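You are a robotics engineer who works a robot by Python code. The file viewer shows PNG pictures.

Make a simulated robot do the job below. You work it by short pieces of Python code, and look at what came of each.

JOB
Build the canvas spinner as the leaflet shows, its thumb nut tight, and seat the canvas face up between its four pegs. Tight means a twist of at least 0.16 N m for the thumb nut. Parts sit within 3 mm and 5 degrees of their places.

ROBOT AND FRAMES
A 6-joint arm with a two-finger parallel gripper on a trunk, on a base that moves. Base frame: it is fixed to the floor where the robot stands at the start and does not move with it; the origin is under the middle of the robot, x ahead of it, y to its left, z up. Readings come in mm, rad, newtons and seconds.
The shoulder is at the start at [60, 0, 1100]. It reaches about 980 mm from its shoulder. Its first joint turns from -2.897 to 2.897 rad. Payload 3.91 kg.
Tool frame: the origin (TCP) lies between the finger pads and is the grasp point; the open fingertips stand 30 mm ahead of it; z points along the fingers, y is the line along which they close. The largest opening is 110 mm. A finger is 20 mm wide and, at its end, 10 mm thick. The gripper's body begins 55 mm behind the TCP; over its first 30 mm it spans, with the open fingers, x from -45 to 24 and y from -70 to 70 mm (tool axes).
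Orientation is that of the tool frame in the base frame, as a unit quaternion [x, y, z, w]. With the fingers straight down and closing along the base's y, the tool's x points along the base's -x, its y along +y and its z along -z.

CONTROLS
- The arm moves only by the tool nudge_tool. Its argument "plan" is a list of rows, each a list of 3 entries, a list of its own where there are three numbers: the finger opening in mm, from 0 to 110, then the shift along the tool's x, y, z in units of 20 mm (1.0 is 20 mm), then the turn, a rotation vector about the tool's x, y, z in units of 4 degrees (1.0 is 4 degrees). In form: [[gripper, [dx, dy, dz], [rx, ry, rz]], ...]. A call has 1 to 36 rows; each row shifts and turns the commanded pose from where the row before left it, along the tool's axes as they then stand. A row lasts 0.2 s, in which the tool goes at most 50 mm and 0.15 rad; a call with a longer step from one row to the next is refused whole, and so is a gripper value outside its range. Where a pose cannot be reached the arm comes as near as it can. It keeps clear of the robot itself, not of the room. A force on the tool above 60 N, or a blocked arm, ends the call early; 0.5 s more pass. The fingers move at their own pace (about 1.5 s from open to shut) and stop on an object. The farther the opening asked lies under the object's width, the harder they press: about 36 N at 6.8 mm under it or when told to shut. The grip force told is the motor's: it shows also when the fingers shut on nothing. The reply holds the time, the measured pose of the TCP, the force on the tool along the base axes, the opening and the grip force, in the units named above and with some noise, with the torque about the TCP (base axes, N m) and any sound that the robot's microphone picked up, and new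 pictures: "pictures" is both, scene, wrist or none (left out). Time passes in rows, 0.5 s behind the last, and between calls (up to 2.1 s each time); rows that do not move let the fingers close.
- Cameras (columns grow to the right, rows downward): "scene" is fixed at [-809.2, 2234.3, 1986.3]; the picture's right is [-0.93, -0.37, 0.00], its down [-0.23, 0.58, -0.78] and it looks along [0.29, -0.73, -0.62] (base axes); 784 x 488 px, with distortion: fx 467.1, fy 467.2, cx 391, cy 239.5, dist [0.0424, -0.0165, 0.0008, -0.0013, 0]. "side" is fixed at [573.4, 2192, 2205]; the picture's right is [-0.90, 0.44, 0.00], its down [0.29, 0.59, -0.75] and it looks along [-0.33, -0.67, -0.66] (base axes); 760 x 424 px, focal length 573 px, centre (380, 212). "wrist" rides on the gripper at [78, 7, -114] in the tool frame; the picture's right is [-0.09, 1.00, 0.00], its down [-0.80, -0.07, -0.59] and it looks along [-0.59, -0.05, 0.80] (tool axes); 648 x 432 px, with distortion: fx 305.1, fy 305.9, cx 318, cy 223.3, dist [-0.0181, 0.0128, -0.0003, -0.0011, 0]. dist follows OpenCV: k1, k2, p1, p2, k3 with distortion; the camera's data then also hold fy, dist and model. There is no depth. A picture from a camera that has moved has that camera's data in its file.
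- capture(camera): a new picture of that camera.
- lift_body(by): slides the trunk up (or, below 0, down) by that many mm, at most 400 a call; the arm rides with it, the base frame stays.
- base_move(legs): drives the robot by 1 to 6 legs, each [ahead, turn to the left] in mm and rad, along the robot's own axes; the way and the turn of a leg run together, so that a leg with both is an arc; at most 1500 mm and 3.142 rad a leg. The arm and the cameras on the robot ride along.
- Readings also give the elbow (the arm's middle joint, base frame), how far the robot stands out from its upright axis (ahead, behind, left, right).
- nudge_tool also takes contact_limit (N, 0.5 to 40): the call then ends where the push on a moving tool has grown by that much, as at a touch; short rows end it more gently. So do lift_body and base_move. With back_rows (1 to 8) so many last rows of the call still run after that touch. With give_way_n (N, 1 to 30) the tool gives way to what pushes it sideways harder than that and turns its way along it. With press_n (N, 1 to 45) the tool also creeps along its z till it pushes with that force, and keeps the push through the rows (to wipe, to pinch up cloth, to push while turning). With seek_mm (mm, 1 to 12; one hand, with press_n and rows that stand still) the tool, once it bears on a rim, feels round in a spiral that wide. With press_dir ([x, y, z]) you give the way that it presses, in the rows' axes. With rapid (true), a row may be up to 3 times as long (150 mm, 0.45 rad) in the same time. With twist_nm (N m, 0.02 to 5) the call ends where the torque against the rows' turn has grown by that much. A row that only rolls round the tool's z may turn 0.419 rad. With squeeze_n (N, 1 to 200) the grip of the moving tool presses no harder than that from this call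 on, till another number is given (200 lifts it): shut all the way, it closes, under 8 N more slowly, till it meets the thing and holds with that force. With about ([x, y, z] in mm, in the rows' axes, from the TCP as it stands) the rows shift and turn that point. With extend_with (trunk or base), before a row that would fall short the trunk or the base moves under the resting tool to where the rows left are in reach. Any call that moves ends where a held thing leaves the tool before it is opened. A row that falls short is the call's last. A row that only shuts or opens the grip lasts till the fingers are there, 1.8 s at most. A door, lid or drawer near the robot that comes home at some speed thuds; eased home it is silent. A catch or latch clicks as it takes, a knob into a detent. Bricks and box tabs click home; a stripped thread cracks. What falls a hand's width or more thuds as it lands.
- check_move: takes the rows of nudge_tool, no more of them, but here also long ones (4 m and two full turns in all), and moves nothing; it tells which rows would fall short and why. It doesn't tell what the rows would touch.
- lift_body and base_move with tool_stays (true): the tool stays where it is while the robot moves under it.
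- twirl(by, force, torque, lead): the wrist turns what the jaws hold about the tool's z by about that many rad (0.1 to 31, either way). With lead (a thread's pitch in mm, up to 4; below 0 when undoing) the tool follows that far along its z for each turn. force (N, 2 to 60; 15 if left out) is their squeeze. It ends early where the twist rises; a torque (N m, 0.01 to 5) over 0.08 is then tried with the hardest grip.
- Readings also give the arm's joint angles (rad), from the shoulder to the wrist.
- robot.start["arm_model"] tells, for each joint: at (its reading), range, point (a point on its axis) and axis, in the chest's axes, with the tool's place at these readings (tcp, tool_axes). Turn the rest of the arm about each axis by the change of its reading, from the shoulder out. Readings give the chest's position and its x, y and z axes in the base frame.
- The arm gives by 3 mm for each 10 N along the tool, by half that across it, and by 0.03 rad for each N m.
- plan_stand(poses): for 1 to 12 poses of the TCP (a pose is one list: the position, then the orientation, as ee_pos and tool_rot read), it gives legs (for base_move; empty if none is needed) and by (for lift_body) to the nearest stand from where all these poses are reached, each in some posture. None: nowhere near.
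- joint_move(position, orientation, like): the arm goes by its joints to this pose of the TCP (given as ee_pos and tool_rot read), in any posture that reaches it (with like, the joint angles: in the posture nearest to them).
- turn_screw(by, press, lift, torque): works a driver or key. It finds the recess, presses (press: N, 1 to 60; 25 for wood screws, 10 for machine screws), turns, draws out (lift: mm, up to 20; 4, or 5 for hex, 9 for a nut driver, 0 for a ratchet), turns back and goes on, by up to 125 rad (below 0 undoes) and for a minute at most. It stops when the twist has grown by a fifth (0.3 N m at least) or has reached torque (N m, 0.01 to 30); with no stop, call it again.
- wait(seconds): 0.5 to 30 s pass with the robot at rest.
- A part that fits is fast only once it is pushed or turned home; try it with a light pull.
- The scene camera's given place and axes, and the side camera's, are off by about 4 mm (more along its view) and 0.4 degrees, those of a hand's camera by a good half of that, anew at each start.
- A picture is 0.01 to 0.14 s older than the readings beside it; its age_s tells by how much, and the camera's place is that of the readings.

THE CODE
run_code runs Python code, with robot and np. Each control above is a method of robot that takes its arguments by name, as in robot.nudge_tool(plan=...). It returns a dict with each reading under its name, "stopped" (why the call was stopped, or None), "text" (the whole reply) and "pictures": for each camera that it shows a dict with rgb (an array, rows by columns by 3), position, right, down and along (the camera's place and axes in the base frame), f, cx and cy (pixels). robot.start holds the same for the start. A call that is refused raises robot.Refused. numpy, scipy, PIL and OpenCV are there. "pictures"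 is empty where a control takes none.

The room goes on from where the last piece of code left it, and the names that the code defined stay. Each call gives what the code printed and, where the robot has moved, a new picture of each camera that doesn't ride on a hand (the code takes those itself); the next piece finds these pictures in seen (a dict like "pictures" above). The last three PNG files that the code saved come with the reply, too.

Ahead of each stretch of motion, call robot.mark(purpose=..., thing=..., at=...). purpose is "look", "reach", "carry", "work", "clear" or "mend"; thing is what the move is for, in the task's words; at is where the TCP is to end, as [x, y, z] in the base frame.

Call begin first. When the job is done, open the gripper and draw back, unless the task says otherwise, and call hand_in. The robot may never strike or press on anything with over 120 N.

Request:
begin()

```text
The code runs in /workdir/runs/start0.
t: 0.0
ee_pos: [205.3, -377.2, 1135.2]
tool_rot: [0.0, 1.0, 0.0, -0.001]
contact_force: [0.2, 0.1, -0.9]
wrist_torque: [-0.01, 0.02, 0.0]
width: 110.1
grasp_force: 0.1
joint angles: [1.204, 0.072, 0.0, 2.033, 0.0, 1.035, -1.204]
elbow: [86.2, -63.6, 1494.4]
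trunk travel left (down, up): [-525.0, 85.0]
robot x, y, heading: [0.7, -1.1, -0.0]
stands out: [260.0, 260.0, 263.0, 447.0]
chest position: [-1.2, -0.2, 1100.1]
chest axes: [[1.0, 0.0001, 0.0], [-0.0001, 1.0, 0.0], [0.0, 0.0, 1.0]]
at 0 s; pictures: scene, side
```

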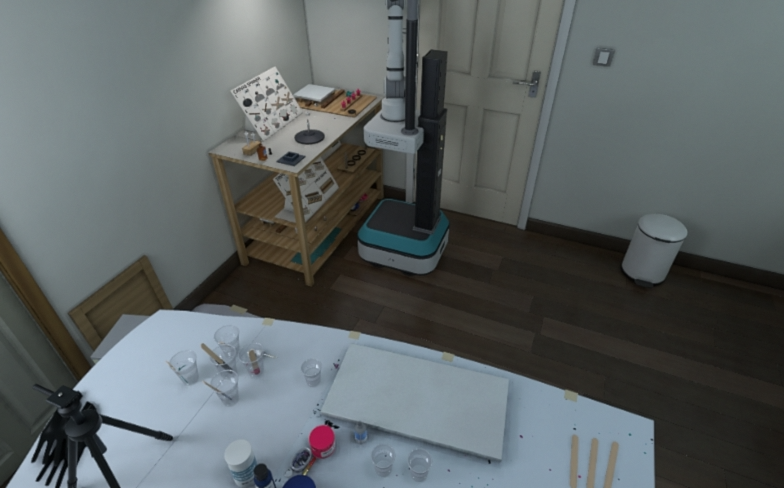

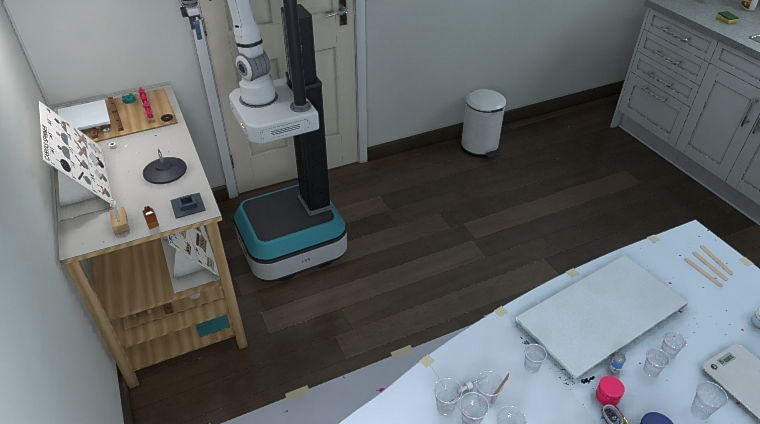

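```python
import numpy as np, cv2
from PIL import Image
print({k:v for k,v in robot.start.items() if k not in('pictures','text')})
print(robot.start['text'])
def save(name,rgb,scale=1,box=None):
    im=Image.fromarray(rgb)
    if box: im=im.crop(box)
    if scale!=1: im=im.resize((int(im.width*scale),int(im.height*scale)),Image.BICUBIC)
    im.save(name)
w=robot.capture(camera='wrist')
print(w.keys()); print({k:v for k,v in w['pictures']['wrist'].items() if k!='rgb'})
save('w.png',w['pictures']['wrist']['rgb'],2)
sc=robot.capture(camera='scene')['pictures']['scene']; sd=robot.capture(camera='side')['pictures']['side']
save('sc.png',sc['rgb'],6,(200,50,400,200))
save('sd.png',sd['rgb'],5,(20,70,240,270))
```

```text
{'stopped': None, 't': 0.0, 'ee_pos': [205.3, -377.2, 1135.2], 'tool_rot': [0.0, 1.0, 0.0, -0.001], 'contact_force': [0.2, 0.1, -0.9], 'wrist_torque': [-0.01, 0.02, 0.0], 'width': 110.1, 'grasp_force': 0.1, 'joint angles': [1.204, 0.072, 0.0, 2.033, 0.0, 1.035, -1.204], 'elbow': [86.2, -63.6, 1494.4], 'trunk travel left (down, up)': [-525.0, 85.0], 'robot x, y, heading': [0.7, -1.1, -0.0], 'stands out': [260.0, 260.0, 263.0, 447.0], 'chest position': [-1.2, -0.2, 1100.1], 'chest axes': [[1.0, 0.0001, 0.0], [-0.0001, 1.0, 0.0], [0.0, 0.0, 1.0]], 'arm_model': {'at': [1.20375, 0.07226, 0.0, 2.03366, 0.0, 1.03568, -1.20375], 'range': [[-2.86234, 2.86234], [-1.46608, 2.05949], [0.0, 0.0], [0.03491, 2.56563], [-2.86234, 2.86234], [-2.00713, 2.00713], [-3.00197, 3.00197]], 'point': [[60.0, 0.0, -159.8], [60.0, 0.0, 0.2], [63.1, -8.1, 119.8], [83.9, -62.1, 396.4], [127.4, -175.2, 368.5], [205.0, -377.2, 240.2], [205.0, -377.2, 170.2]], 'axis': [[0.0, 0.0, -1.0], [0.9334, 0.3588, 0.0], [0.0, 0.0, 0.0], [0.9334, 0.3588, 0.0], [0.3087, -0.8029, -0.5099], [0.9334, 0.3589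, -0.0001], [-0.0001, 0.0, -1.0]], 'slides': [False, False, False, False, False, False, False], 'tcp': [205.0, -377.2, 35.2], 'tool_axes': [[-1.0, -0.0001, 0.0001], [-0.0001, 1.0, 0.0], [-0.0001, 0.0, -1.0]]}}
t: 0.0
ee_pos: [205.3, -377.2, 1135.2]
tool_rot: [0.0, 1.0, 0.0, -0.001]
contact_force: [0.2, 0.1, -0.9]
wrist_torque: [-0.01, 0.02, 0.0]
width: 110.1
grasp_force: 0.1
joint angles: [1.204, 0.072, 0.0, 2.033, 0.0, 1.035, -1.204]
elbow: [86.2, -63.6, 1494.4]
trunk travel left (down, up): [-525.0, 85.0]
robot x, y, heading: [0.7, -1.1, -0.0]
stands out: [260.0, 260.0, 263.0, 447.0]
chest position: [-1.2, -0.2, 1100.1]
chest axes: [[1.0, 0.0001, 0.0], [-0.0001, 1.0, 0.0], [0.0, 0.0, 1.0]]
dict_keys(['stopped', 'text', 'taken', 'pictures'])
{'position': array([ 127.7, -371. , 1250.4]), 'right': array([8.780e-02, 9.961e-01, 3.000e-04]), 'down': array([ 0.801 , -0.0707,  0.5944]), 'along': array([ 0.5921, -0.0519, -0.8041]), 'f': 305.1, 'cx': 318.0, 'cy': 223.3, 'fy': 305.9, 'dist': array([-0.0181,  0.0128, -0.0003, -0.0011,  0.    ]), 'model': 'radial', 'age_s': 0.051}
at 0 s; pictures: w.png, sc.png, sd.png
```

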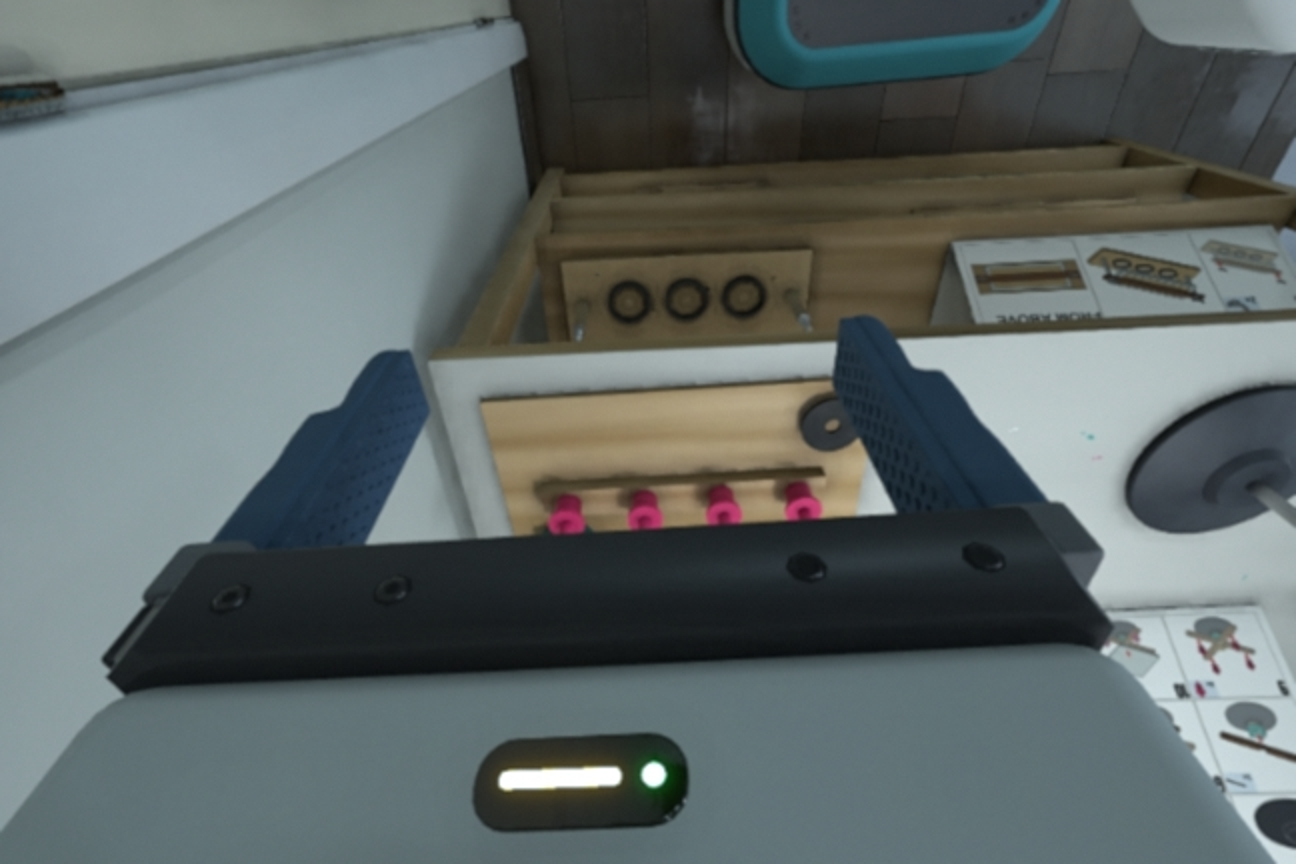

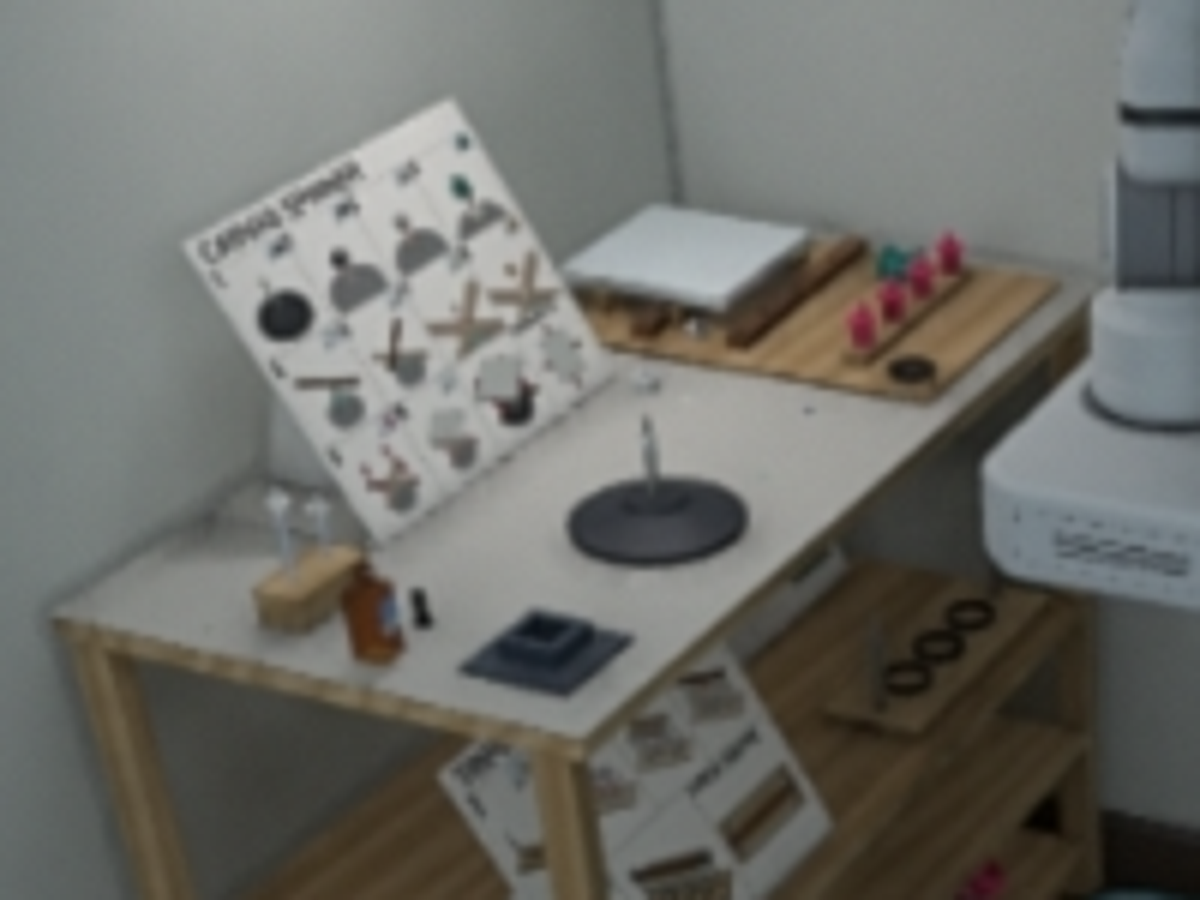

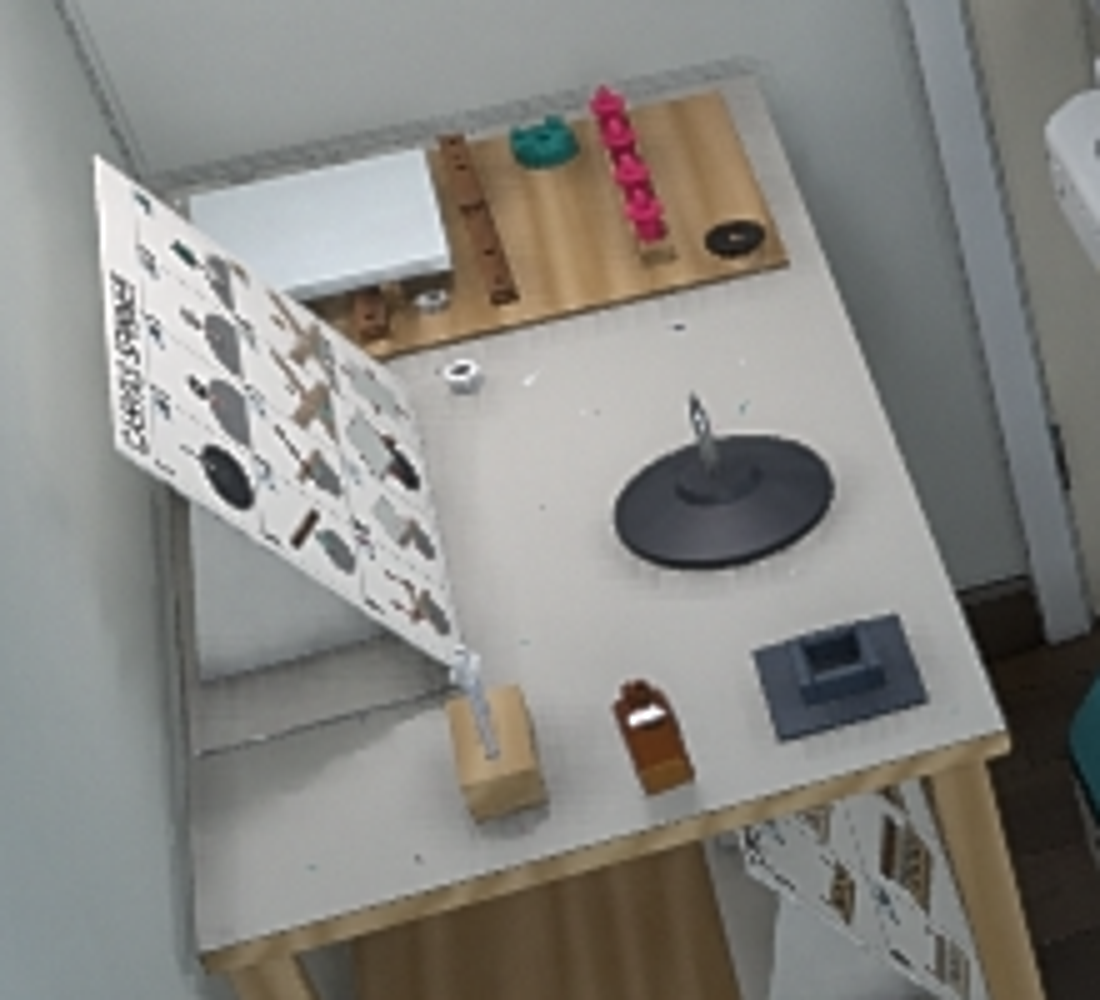

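```python
from scipy.spatial.transform import Rotation as Rot
W0=w['pictures']['wrist']
for p in (sc,sd): print({k:v for k,v in p.items() if k!='rgb'})
def Kd(p):
    K=np.array([[p['f'],0,p['cx']],[0,p.get('fy',p['f']),p['cy']],[0,0,1.]])
    d=np.array(p.get('dist',np.zeros(5)),float)
    return K,d
def Rc(p):
    R=np.array([p['right'],p['down'],p['along']],float)
    U,S,Vt=np.linalg.svd(R); return U@Vt
def ray(p,uv):
    K,d=Kd(p)
    n=cv2.undistortPoints(np.array([[uv]],float),K,d)[0,0]
    v=Rc(p).T@np.array([n[0],n[1],1.]); return np.array(p['position'],float),v/np.linalg.norm(v)
def proj(p,X):
    K,d=Kd(p); X=np.atleast_2d(np.array(X,float))
    Y=(X-np.array(p['position']))@Rc(p).T
    return cv2.projectPoints(Y,np.zeros(3),np.zeros(3),K,d)[0][:,0]
def onz(p,uv,z):
    o,v=ray(p,uv); return o+v*(z-o[2])/v[2]
def tri(obs):
    A=np.zeros((3,3));b=np.zeros(3)
    for p,uv in obs:
        o,v=ray(p,uv);M=np.eye(3)-np.outer(v,v);A+=M;b+=M@o
    X=np.linalg.solve(A,b)
    return X,[np.round(proj(p,X)[0]-uv,1) for p,uv in obs]
np.set_printoptions(precision=3,suppress=True,linewidth=160)
S=lambda x,y:(200+(x+.5)/6-.5,50+(y+.5)/6-.5)
D=lambda x,y:(20+(x+.5)/5-.5,70+(y+.5)/5-.5)
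Wf=lambda x,y:((x+.5)/2-.5,(y+.5)/2-.5)
print('washer',tri([(sc,S(911,370)),(sd,D(735,238)),(W0,Wf(832,425))]))
print('board corner',tri([(sc,S(1060,283)),(sd,D(718,92)),(W0,Wf(482,402))]))
print('table corner far',tri([(sd,D(755,75)),(W0,Wf(430,360))]))
print('table corner near',tri([(sc,S(580,742)),(sd,D(1005,730))]))
print('table corner near wall',tri([(sc,S(52,612)),(sd,D(200,952))]))
print('spindle top',tri([(sc,S(646,417)),(sd,D(694,394))]))
print('spindle base',tri([(sc,S(653,492)),(sd,D(712,470)),(W0,Wf(1255,490))]))
print('leaflet TL',tri([(sc,S(183,243)),(sd,D(117,455))]))
print('leaflet TR',tri([(sc,S(452,97)),(sd,D(96,155))]))
print('leaflet BL',tri([(sc,S(378,545)),(sd,D(465,672))]))
print('leaflet BR',tri([(sc,S(615,368)),(sd,D(410,392))]))
print('nut',tri([(sc,S(897,263)),(sd,D(545,143))]))
print('canvas c',tri([(sc,S(722,297)),(sd,D(452,258))]))
print('canvas c2',tri([(sc,S(810,230)),(sd,D(425,150))]))
print('white',tri([(sc,S(645,380)),(sd,D(462,375))]))
print('peg',tri([(sc,S(862,320)),(sd,D(645,212)),(W0,Wf(803,505))]))
```

```text
{'position': array([-809.2, 2234.3, 1986.3]), 'right': array([-0.9294, -0.3691,  0.    ]), 'down': array([-0.2298,  0.5786, -0.7826]), 'along': array([ 0.2888, -0.7274, -0.6225]), 'f': 467.1, 'cx': 391.0, 'cy': 239.5, 'fy': 467.2, 'dist': array([ 0.0424, -0.0165,  0.0008, -0.0013,  0.    ]), 'model': 'radial', 'age_s': 0.019}
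{'position': array([ 573.4, 2192. , 2205. ]), 'right': array([-0.8959,  0.4442,  0.    ]), 'down': array([ 0.293 ,  0.5909, -0.7517]), 'along': array([-0.3339, -0.6734, -0.6595]), 'f': 573.1, 'cx': 380.0, 'cy': 212.0, 'age_s': 0.053}
washer (array([ 439.787, -232.004,  813.451]), [array([-1.2, -1.1]), array([2. , 0.8]), array([-2.4, -0.3])])
board corner (array([ 402.04 , -535.751,  797.907]), [array([-0.9, -0.8]), array([1.9, 1.3]), array([-2.7,  1.1])])
table corner far (array([ 363.807, -568.74 ,  794.954]), [array([1.2, 0.6]), array([-0.9,  3.5])])
table corner near (array([396.107, 492.633, 777.234]), [array([ 0.3, -0.7]), array([0.2, 1. ])])
table corner near wall (array([951.94 , 471.054, 776.25 ]), [array([ 0.2, -0.5]), array([0.1, 0.7])])
spindle top (array([528.439, 122.025, 891.226]), [array([ 0.2, -0.7]), array([0.2, 0.9])])
spindle base (array([525.748, 146.023, 833.374]), [array([-1.5, -1.6]), array([2. , 0.6]), array([-3.6, -2.4])])
leaflet TL (array([ 899.958,  257.498, 1044.429]), [array([ 0. , -0.1]), array([0. , 0.2])])
leaflet TR (array([ 894.419, -171.892, 1046.97 ]), [array([ 0.2, -0.8]), array([0.2, 1.2])])
leaflet BL (array([748.619, 257.833, 785.618]), [array([ 0.3, -1. ]), array([0.3, 1.5])])
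leaflet BR (array([ 742.442, -164.212,  786.106]), [array([-0. ,  0.1]), array([-0. , -0.2])])
nut (array([ 576.512, -502.487,  805.567]), [array([ 0.2, -0.6]), array([0.1, 0.9])])
canvas c (array([ 680.02 , -291.909,  827.479]), [array([ 0.1, -0.4]), array([0.1, 0.5])])
canvas c2 (array([ 678.806, -495.067,  829.537]), [array([ 0.1, -0.4]), array([0.1, 0.6])])
white (array([ 699.096, -154.48 ,  789.732]), [array([ 0.2, -0.8]), array([0.2, 1.1])])
peg (array([ 505.701, -258.806,  844.154]), [array([-1.1, -0.7]), array([2.2, 0.8]), array([-2.3,  1. ])])
at 0 s; pictures: none, as the robot has not moved
```

```python
def avg(cam,n=8):
    ps=[robot.capture(camera=cam)['pictures'][cam] for i in range(n)]
    p=dict(ps[-1]); p['rgb']=np.clip(np.mean([q['rgb'].astype(float) for q in ps],0)+.5,0,255).astype(np.uint8)
    p['rgbf']=np.mean([q['rgb'].astype(np.float32) for q in ps],0)
    for k in('position','right','down','along'): p[k]=np.mean([q[k] for q in ps],0)
    return p
def rect(p,O,U,V,wmm,hmm,s):
    O,U,V=map(lambda a:np.array(a,float),(O,U,V))
    xs,ys=np.meshgrid(np.arange(int(wmm*s))/s,np.arange(int(hmm*s))/s)
    X=O+xs[...,None]*U+ys[...,None]*V
    Y=(X.reshape(-1,3)-np.array(p['position']))@Rc(p).T
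    K,d=Kd(p); x=Y[:,0]/Y[:,2]; y=Y[:,1]/Y[:,2]; r2=x*x+y*y
    rad=1+d[0]*r2+d[1]*r2*r2+d[4]*r2**3
    xd=x*rad+2*d[2]*x*y+d[3]*(r2+2*x*x); yd=y*rad+d[2]*(r2+2*y*y)+2*d[3]*x*y
    mx=(K[0,0]*xd+K[0,2]).reshape(xs.shape).astype(np.float32); my=(K[1,1]*yd+K[1,2]).reshape(xs.shape).astype(np.float32)
    bad=(Y[:,2]<=0).reshape(xs.shape)|(r2.reshape(xs.shape)>3); mx[bad]=-9
    return cv2.remap(p['rgb'],mx,my,cv2.INTER_CUBIC)
SC=avg('scene',16); SD=avg('side',16); W0=avg('wrist',4)
LO=np.array([900,258,1045.]);LU=np.array([-5.6,-425,0.]);LU/=np.linalg.norm(LU);LV=np.array([-152,0,-260.]);LV/=np.linalg.norm(LV)
save('l1.png',rect(SC,LO-10*LU-10*LV,LU,LV,450,320,2.5))
save('sd.png',SD['rgb'],8,(40,80,190,200))
save('sc.png',SC['rgb'],10,(280,75,390,150))
print(robot.wait.__doc__)
```

```text
None
at 0 s; pictures: l1.png, sd.png, sc.png
```

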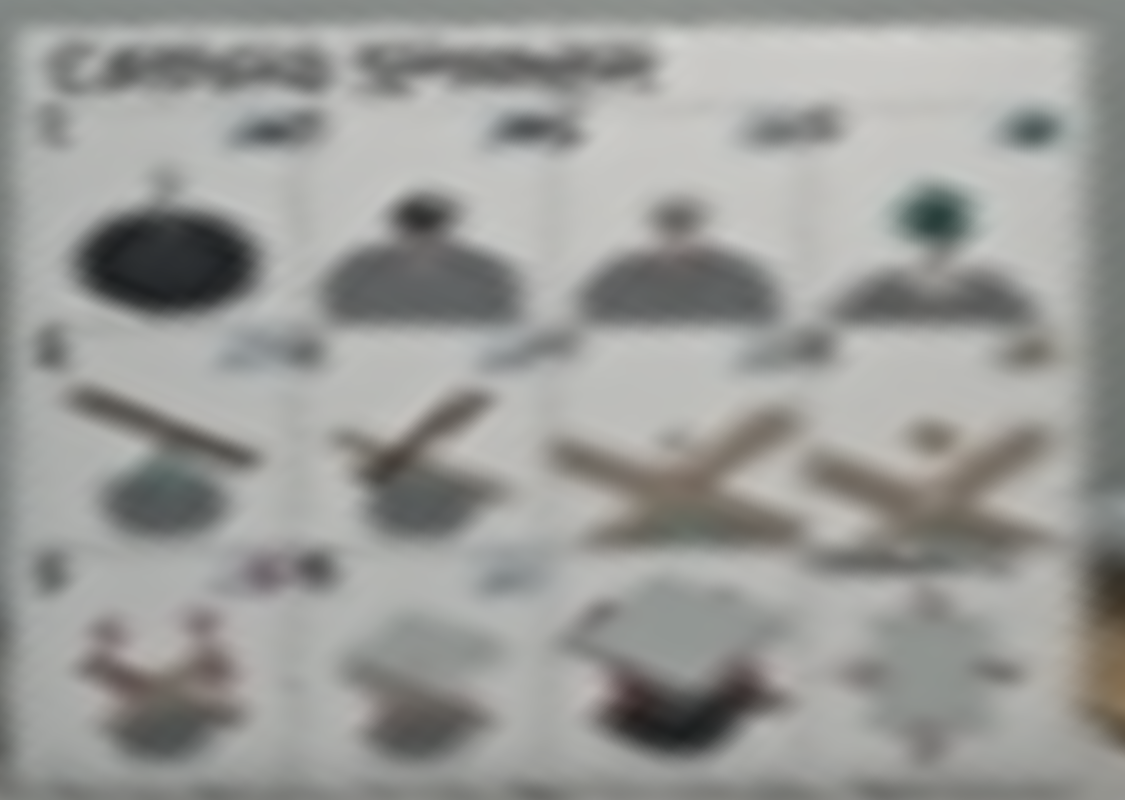

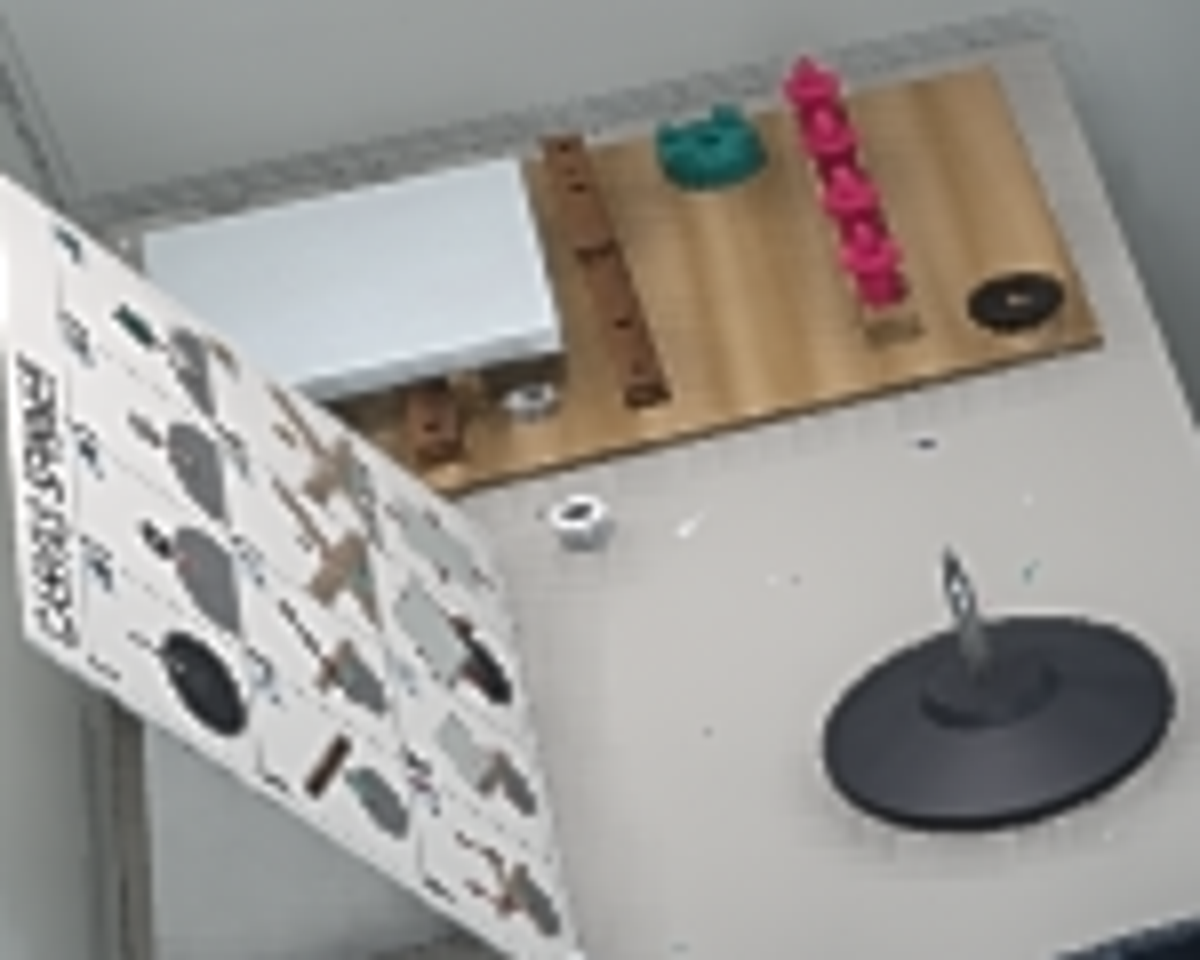

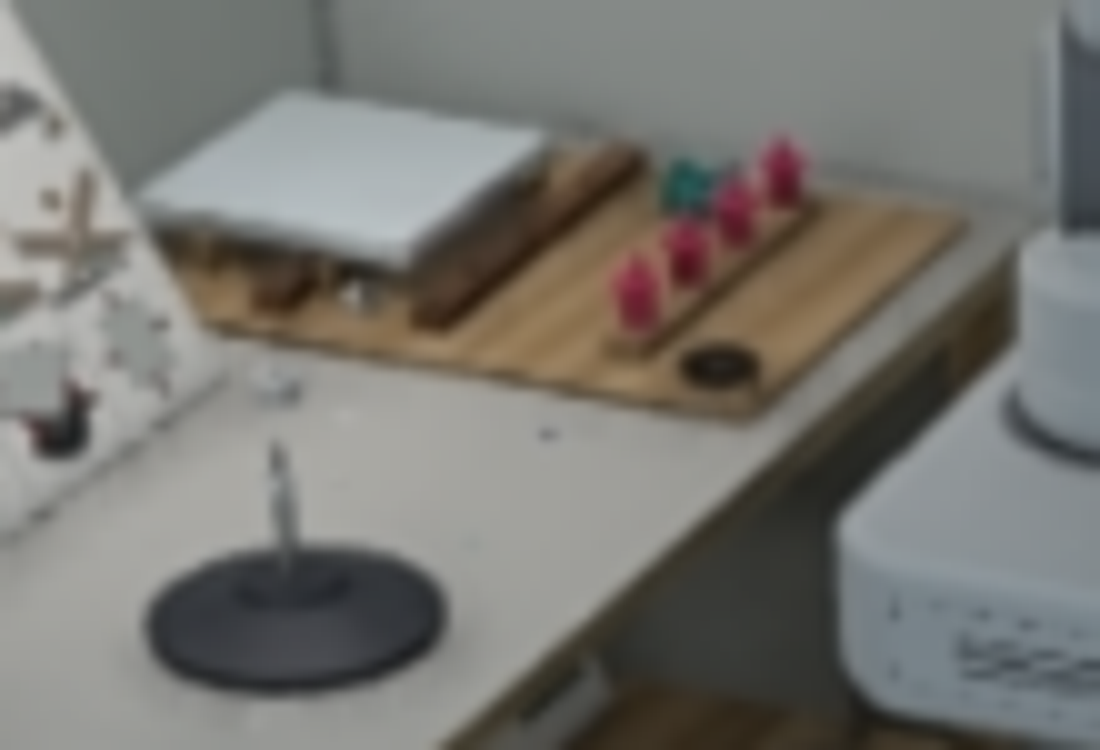

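```python
from scipy.spatial.transform import Slerp
from scipy.interpolate import PchipInterpolator
R0=np.diag([-1.,1,-1])
def ori(yaw=0,pitch=0,roll=0):
    return (Rot.from_euler('z',yaw,degrees=True)*Rot.from_euler('y',-pitch,degrees=True)*Rot.from_euler('x',roll,degrees=True)).as_matrix()@R0
class St: pass
st=St(); st.p=np.array(robot.start['ee_pos'],float); st.R=Rot.from_quat(robot.start['tool_rot']).as_matrix(); st.g=110.; st.last=robot.start
def meas(r=None):
    r=r or st.last
    return np.array(r['ee_pos'],float),Rot.from_quat(r['tool_rot']).as_matrix()
def sync(r=None):
    st.p,st.R=meas(r)
def rows_from(P,Rs,G,p=None,R=None):
    p=st.p.copy() if p is None else p; R=st.R.copy() if R is None else R; rows=[]
    for q,Q,g in zip(P,Rs,G):
        rows.append([float(np.clip(g,0,110)),(R.T@(q-p)/20).tolist(),(Rot.from_matrix(R.T@Q).as_rotvec()/np.radians(4)).tolist()]); p,R=q,Q
    return rows
def path(wps,v=40,wv=0.11,blend=35,ease=True,vend=None):
    # wps: list of (pos,R,grip); corners are rounded, speed is eased
    P=[st.p.copy()];Q=[st.R.copy()];G=[st.g]
    for wp in wps:
        P.append(np.array(wp[0],float));Q.append(wp[1] if len(wp)>1 and wp[1] is not None else Q[-1]);G.append(wp[2] if len(wp)>2 and wp[2] is not None else G[-1])
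    P=np.array(P);RR=Rot.from_matrix(np.array(Q))
    L=[max(np.linalg.norm(P[i+1]-P[i]),(RR[i].inv()*RR[i+1]).magnitude()/wv*v,1e-3) for i in range(len(P)-1)]
    s=np.r_[0,np.cumsum(L)];sl=Slerp(s,RR)
    def pos(u):
        x=np.array([np.interp(u,s,P[:,k]) for k in range(3)])
        for i in range(1,len(P)-1):
            b=min(blend,L[i-1]*.45,L[i]*.45)
            if abs(u-s[i])<b:
                A=P[i]+(P[i-1]-P[i])*b/L[i-1];B=P[i]+(P[i+1]-P[i])*b/L[i];t=(u-s[i]+b)/(2*b)
                x=(1-t)**2*A+2*t*(1-t)*P[i]+t*t*B
        return x
    n=max(1,int(np.ceil(s[-1]/v)))
    if ease and n>=2:
        n+=2; wt=np.ones(n); wt[0]=wt[-1]=.35
        if n>=6: wt[1]=wt[-2]=.75
    else: wt=np.ones(n)
    us=np.clip(np.cumsum(wt)/wt.sum()*s[-1],0,s[-1])
    return [pos(u) for u in us],[sl(u).as_matrix() for u in us],[float(np.interp(u,s,G)) for u in us]
def rep(r):
    p,R=meas(r); e=Rot.from_matrix(R@st.R.T).as_rotvec()
    print('t',r['t'],'stop',r['stopped'],'pos',p,'err',np.round(p-st.p,1),'rot err deg',np.round(np.degrees(e),2),'F',r['contact_force'],'T',r['wrist_torque'],'w',r['width'],'gf',r['grasp_force'])
    extra={k:v for k,v in r.items() if k not in robot.start and k not in('text','pictures')}
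    if extra: print('  ',extra)
def run(P,Rs,G,hold=0,**kw):
    rows=rows_from(P,Rs,G)+[[float(G[-1]),[0,0,0],[0,0,0]]]*hold
    r=robot.nudge_tool(plan=rows,**kw); st.last=r
    st.p,st.R,st.g=np.array(P[-1]),Rs[-1],G[-1]
    rep(r)
    if r['stopped']: print(r['text']); sync(r)
    return r
def go(wps,v=40,wv=0.11,blend=35,ease=True,hold=0,**kw):
    return run(*path(wps,v,wv,blend,ease),hold=hold,**kw)
def chk(wps,**kw):
    P,Rs,G=path(wps,**kw); r=robot.check_move(plan=rows_from(P,Rs,G)); print(len(P),r['text'])
CAM=np.array([78,7,-114.])
def tcp_for_cam(c,R): return np.array(c,float)-R@CAM
Ra=ori(0,3); pa=tcp_for_cam([480,-370,1130],Ra); print(pa)
chk([(pa,Ra)])
Rb=ori(0,35); pb=tcp_for_cam([545,-50,1090],Rb); print(pb)
chk([(pa,Ra),(pb,Rb)])
```

```text
[ 563.859 -377.    1020.238]
12 every row is in reach
[ 674.282  -57.    1041.356]
20 every row is in reach
at 0 s; pictures: scene, side
```

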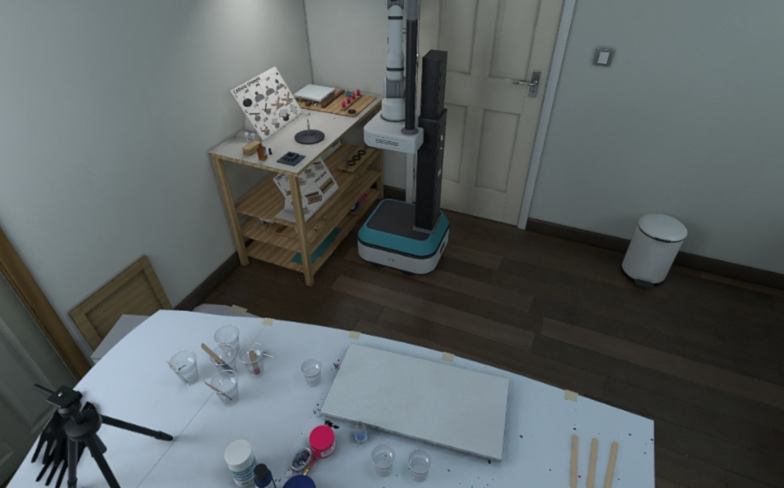

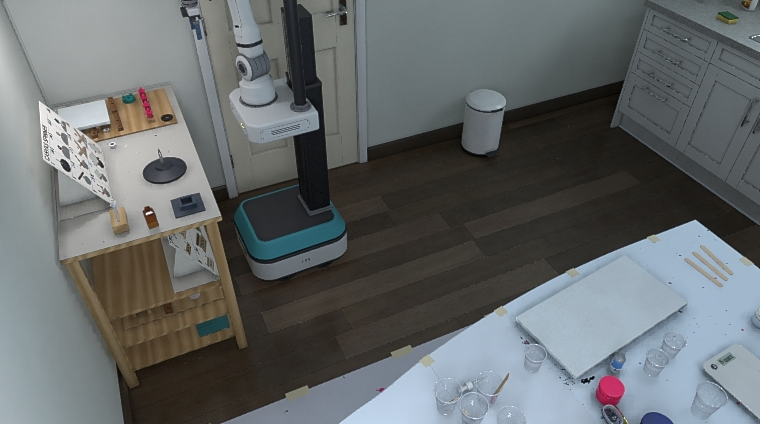

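```python
Ra=ori(0,8); pa=tcp_for_cam([460,-330,1110],Ra)
robot.mark(purpose='look',thing='parts board and leaflet',at=pa.tolist())
r=go([(pa,Ra)])
W1=avg('wrist',6); save('w.png',W1['rgb'],2)
print(r['text'])
```

```text
t 2.9 stop None pos [ 554.8 -336.7 1006.7] err [ 1.7  0.3 -1.3] rot err deg [ 0.12 -0.02 -0.11] F [0.1, -1.0, -0.3] T [0.0, -0.03, 0.06] w 110.1 gf 0.0
   {"joints allow a turn about the tool's z of": [3.665, -2.269]}
t: 2.9
ee_pos: [554.8, -336.7, 1006.7]
tool_rot: [0.001, 0.998, 0.001, 0.07]
contact_force: [0.1, -1.0, -0.3]
wrist_torque: [0.0, -0.03, 0.06]
width: 110.1
grasp_force: 0.0
joint angles: [0.627, 0.609, 0.0, 1.623, 0.119, 0.801, -0.702]
elbow: [270.7, -152.0, 1405.7]
joints allow a turn about the tool's z of: [3.665, -2.269]
trunk travel left (down, up): [-525.0, 85.0]
robot x, y, heading: [0.7, -1.1, -0.0]
stands out: [592.0, 260.0, 263.0, 407.0]
chest position: [-1.1, -0.1, 1100.2]
chest axes: [[1.0, 0.0001, -0.0001], [-0.0001, 1.0, -0.0001], [0.0001, 0.0001, 1.0]]
at 3 s; pictures: scene, side, w.png
```

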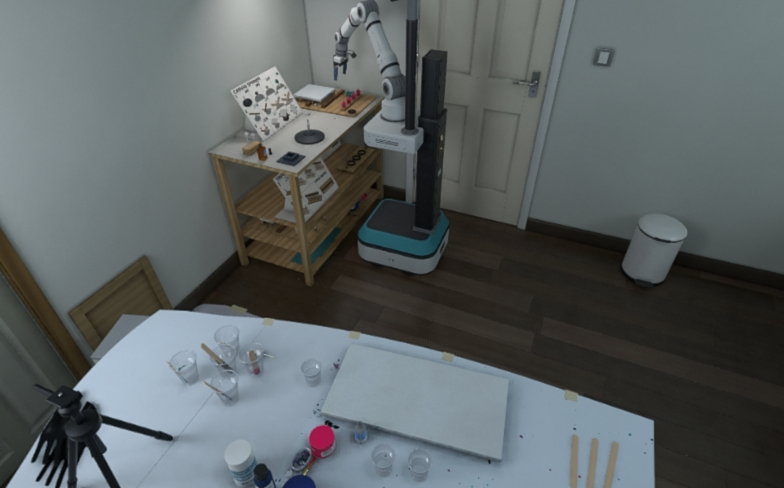

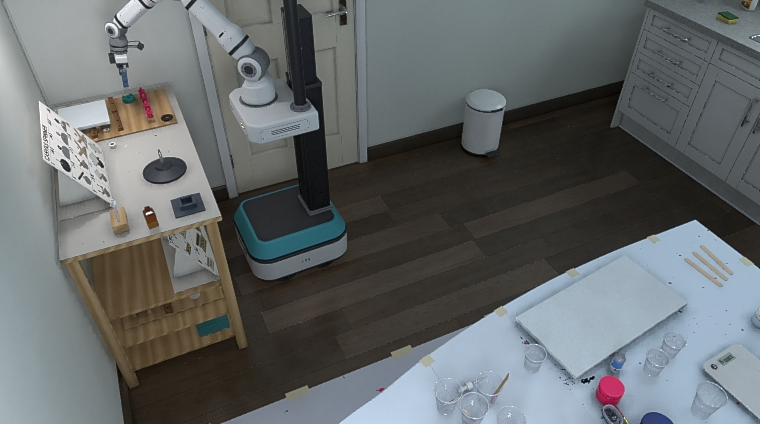

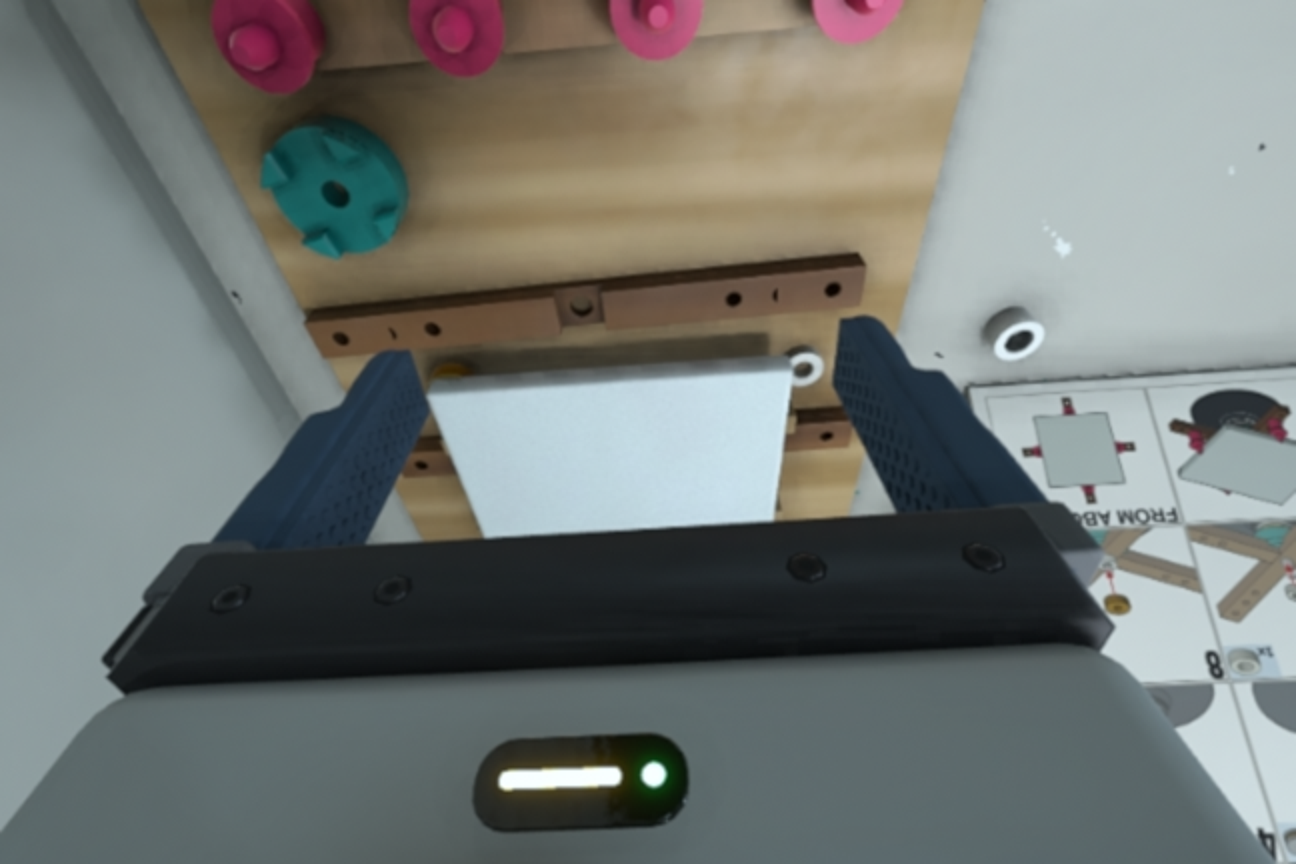

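```python
p_,R_=meas()
CR=Rc(W1)@R_   # camera axes in tool frame (rows)
print(CR, R_.T@(W1['position']-p_))
def fake(p,R):
    q=dict(W1); q['position']=np.array(p)+R@CAM; M=CR@R.T; q['right'],q['down'],q['along']=M; return q
grid=[LO+LU*u+LV*v for v in(30,120,210,300) for u in(0,106,212,318,425)]
for c,pit in [((560,-50,1075),33),((560,-50,1120),27),((590,-50,1130),22),((520,45,1100),34)]:
    R=ori(0,pit);p=tcp_for_cam(c,R);print(c,pit,p);print(np.round(proj(fake(p,R),grid)).reshape(4,10))
```

```text
[[-0.088  0.996 -0.002]
 [-0.8   -0.072 -0.595]
 [-0.593 -0.051  0.804]] [  77.568    6.047 -114.638]
(560, -50, 1075) 33 [ 687.505  -57.    1021.873]
[[641. 261. 534. 267. 430. 274. 328. 280. 228. 286.]
 [650. 171. 537. 179. 428. 187. 322. 194. 216. 202.]
 [663.  70. 541.  81. 426.  91. 314. 100. 204. 109.]
 [680. -47. 547. -29. 424. -16. 306.  -5. 190.   7.]]
(560, -50, 1120) 27 [ 681.253  -57.    1053.837]
[[629. 253. 526. 259. 426. 266. 328. 272. 231. 277.]
 [628. 167. 523. 174. 422. 182. 322. 189. 223. 196.]
 [628.  77. 520.  86. 417.  95. 315. 103. 215. 111.]
 [629. -18. 518.  -5. 412.   5. 309.  14. 207.  24.]]
(590, -50, 1130) 22 [ 705.025  -57.    1053.52 ]
[[656. 261. 543. 267. 434. 274. 328. 280. 223. 286.]
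 [647. 168. 535. 176. 427. 184. 321. 191. 217. 198.]
 [639.  76. 527.  86. 420.  94. 315. 103. 212. 111.]
 [633. -16. 520.  -3. 413.   7. 309.  16. 206.  26.]]
(520, 45, 1100) 34 [ 648.413   38.    1049.107]
[[515. 248. 426. 254. 337. 259. 250. 265. 165. 270.]
 [519. 171. 425. 178. 332. 184. 241. 191. 152. 198.]
 [522.  86. 423.  94. 326. 102. 231. 110. 137. 118.]
 [526.  -8. 421.   2. 319.  12. 219.  21. 121.  30.]]
at 3 s; pictures: none, as the robot has not moved
```

```python
Rb=ori(0,28); pb=tcp_for_cam([555,-40,1110],Rb)
robot.mark(purpose='look',thing='leaflet',at=pb.tolist())
r=go([(pb,Rb)])
W2=avg('wrist',12); save('w.png',W2['rgb'],2)
save('l1.png',rect(W2,LO-10*LU-10*LV,LU,LV,450,330,3.2))
```

```text
t 5.4 stop None pos [ 679.6  -46.4 1047.5] err [2.2 0.6 1.5] rot err deg [ 0.03 -0.13 -0.11] F [-0.3, 0.3, -0.2] T [0.0, -0.01, 0.01] w 110.1 gf 0.1
   {"joints allow a turn about the tool's z of": [3.142, -2.793]}
at 5 s; pictures: scene, side, w.png, l1.png
```

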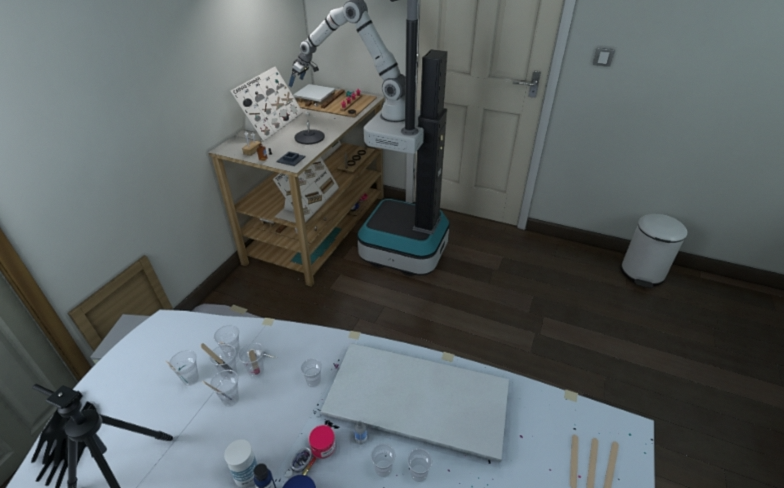

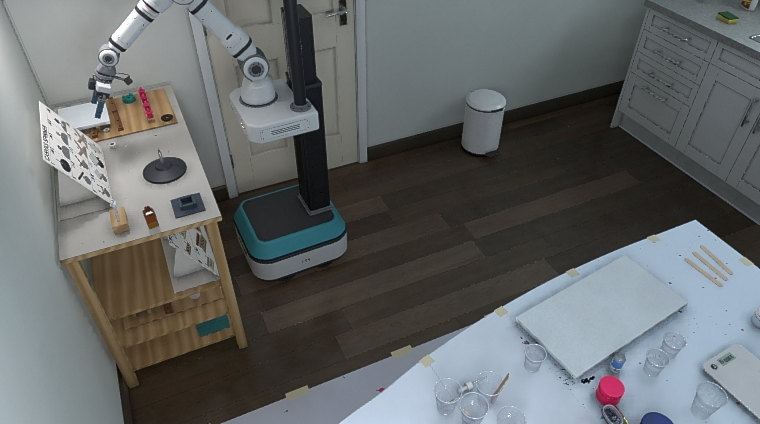

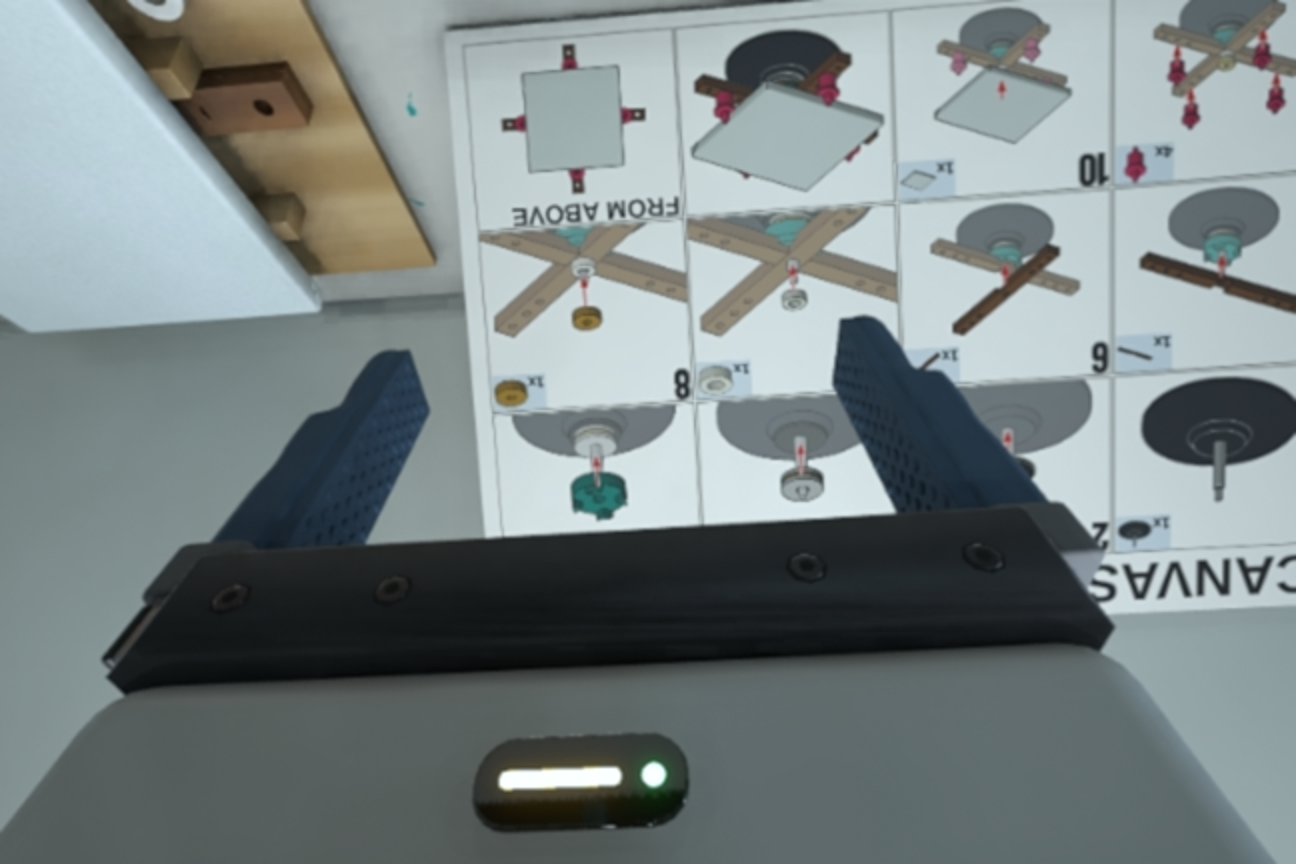

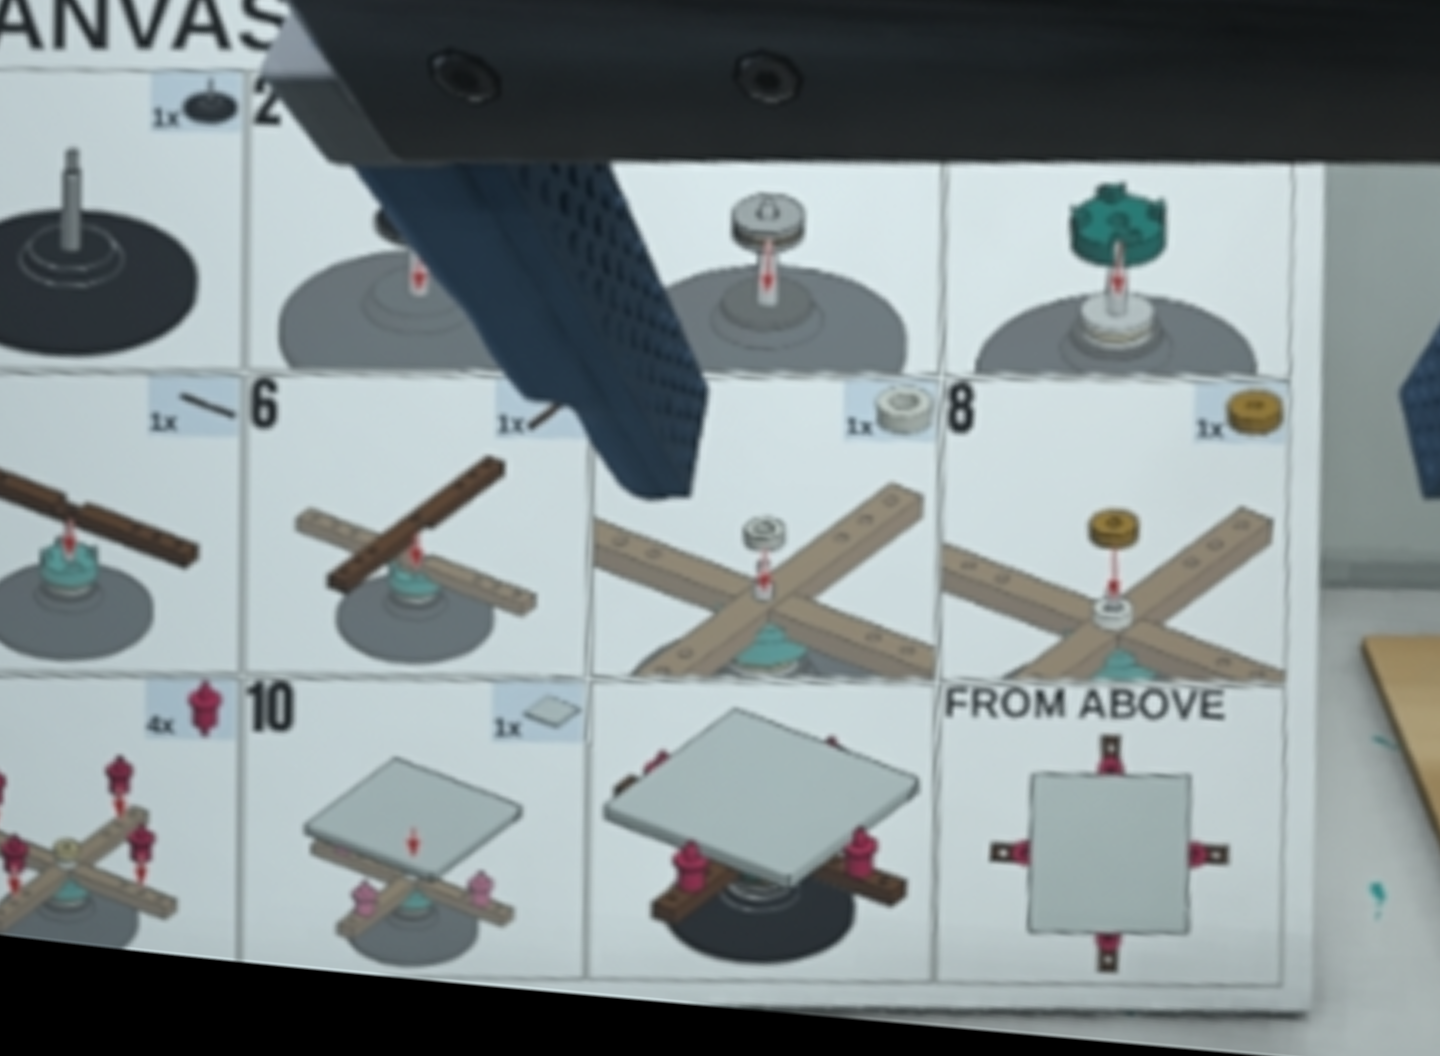

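```python
def top(p,x0,x1,y0,y1,z,s,grid=20,name=None):
    # picture: up = +x, left = +y
    im=rect(p,[x1,y1,z],[0,-1,0],[-1,0,0],y1-y0,x1-x0,s).copy()
    if grid:
        for x in range(int(np.ceil(x0/grid))*grid,int(x1)+1,grid):
            v=int(round((x1-x)*s)); cv2.line(im,(0,v),(10,v),(255,255,0),1); cv2.putText(im,str(x),(12,v+4),0,.4,(255,255,0),1)
            for y in range(int(np.ceil(y0/grid))*grid,int(y1)+1,grid):
                cv2.circle(im,(int(round((y1-y)*s)),v),1,(255,255,0),-1)
        for y in range(int(np.ceil(y0/grid))*grid,int(y1)+1,grid):
            u=int(round((y1-y)*s)); cv2.line(im,(u,0),(u,10),(255,255,0),1); cv2.putText(im,str(y),(u-14,22),0,.4,(255,255,0),1)
    if name: save(name,im)
    return im
top(W1,480,800,-580,-100,800,3,name='a.png')
save('b.png',W1['rgb'],7,(370,130,550,250))
save('c.png',rect(W2,LO+200*LU+40*LV,LU,LV,215,270,4.5))
```

```text
at 5 s; pictures: a.png, b.png, c.png
```

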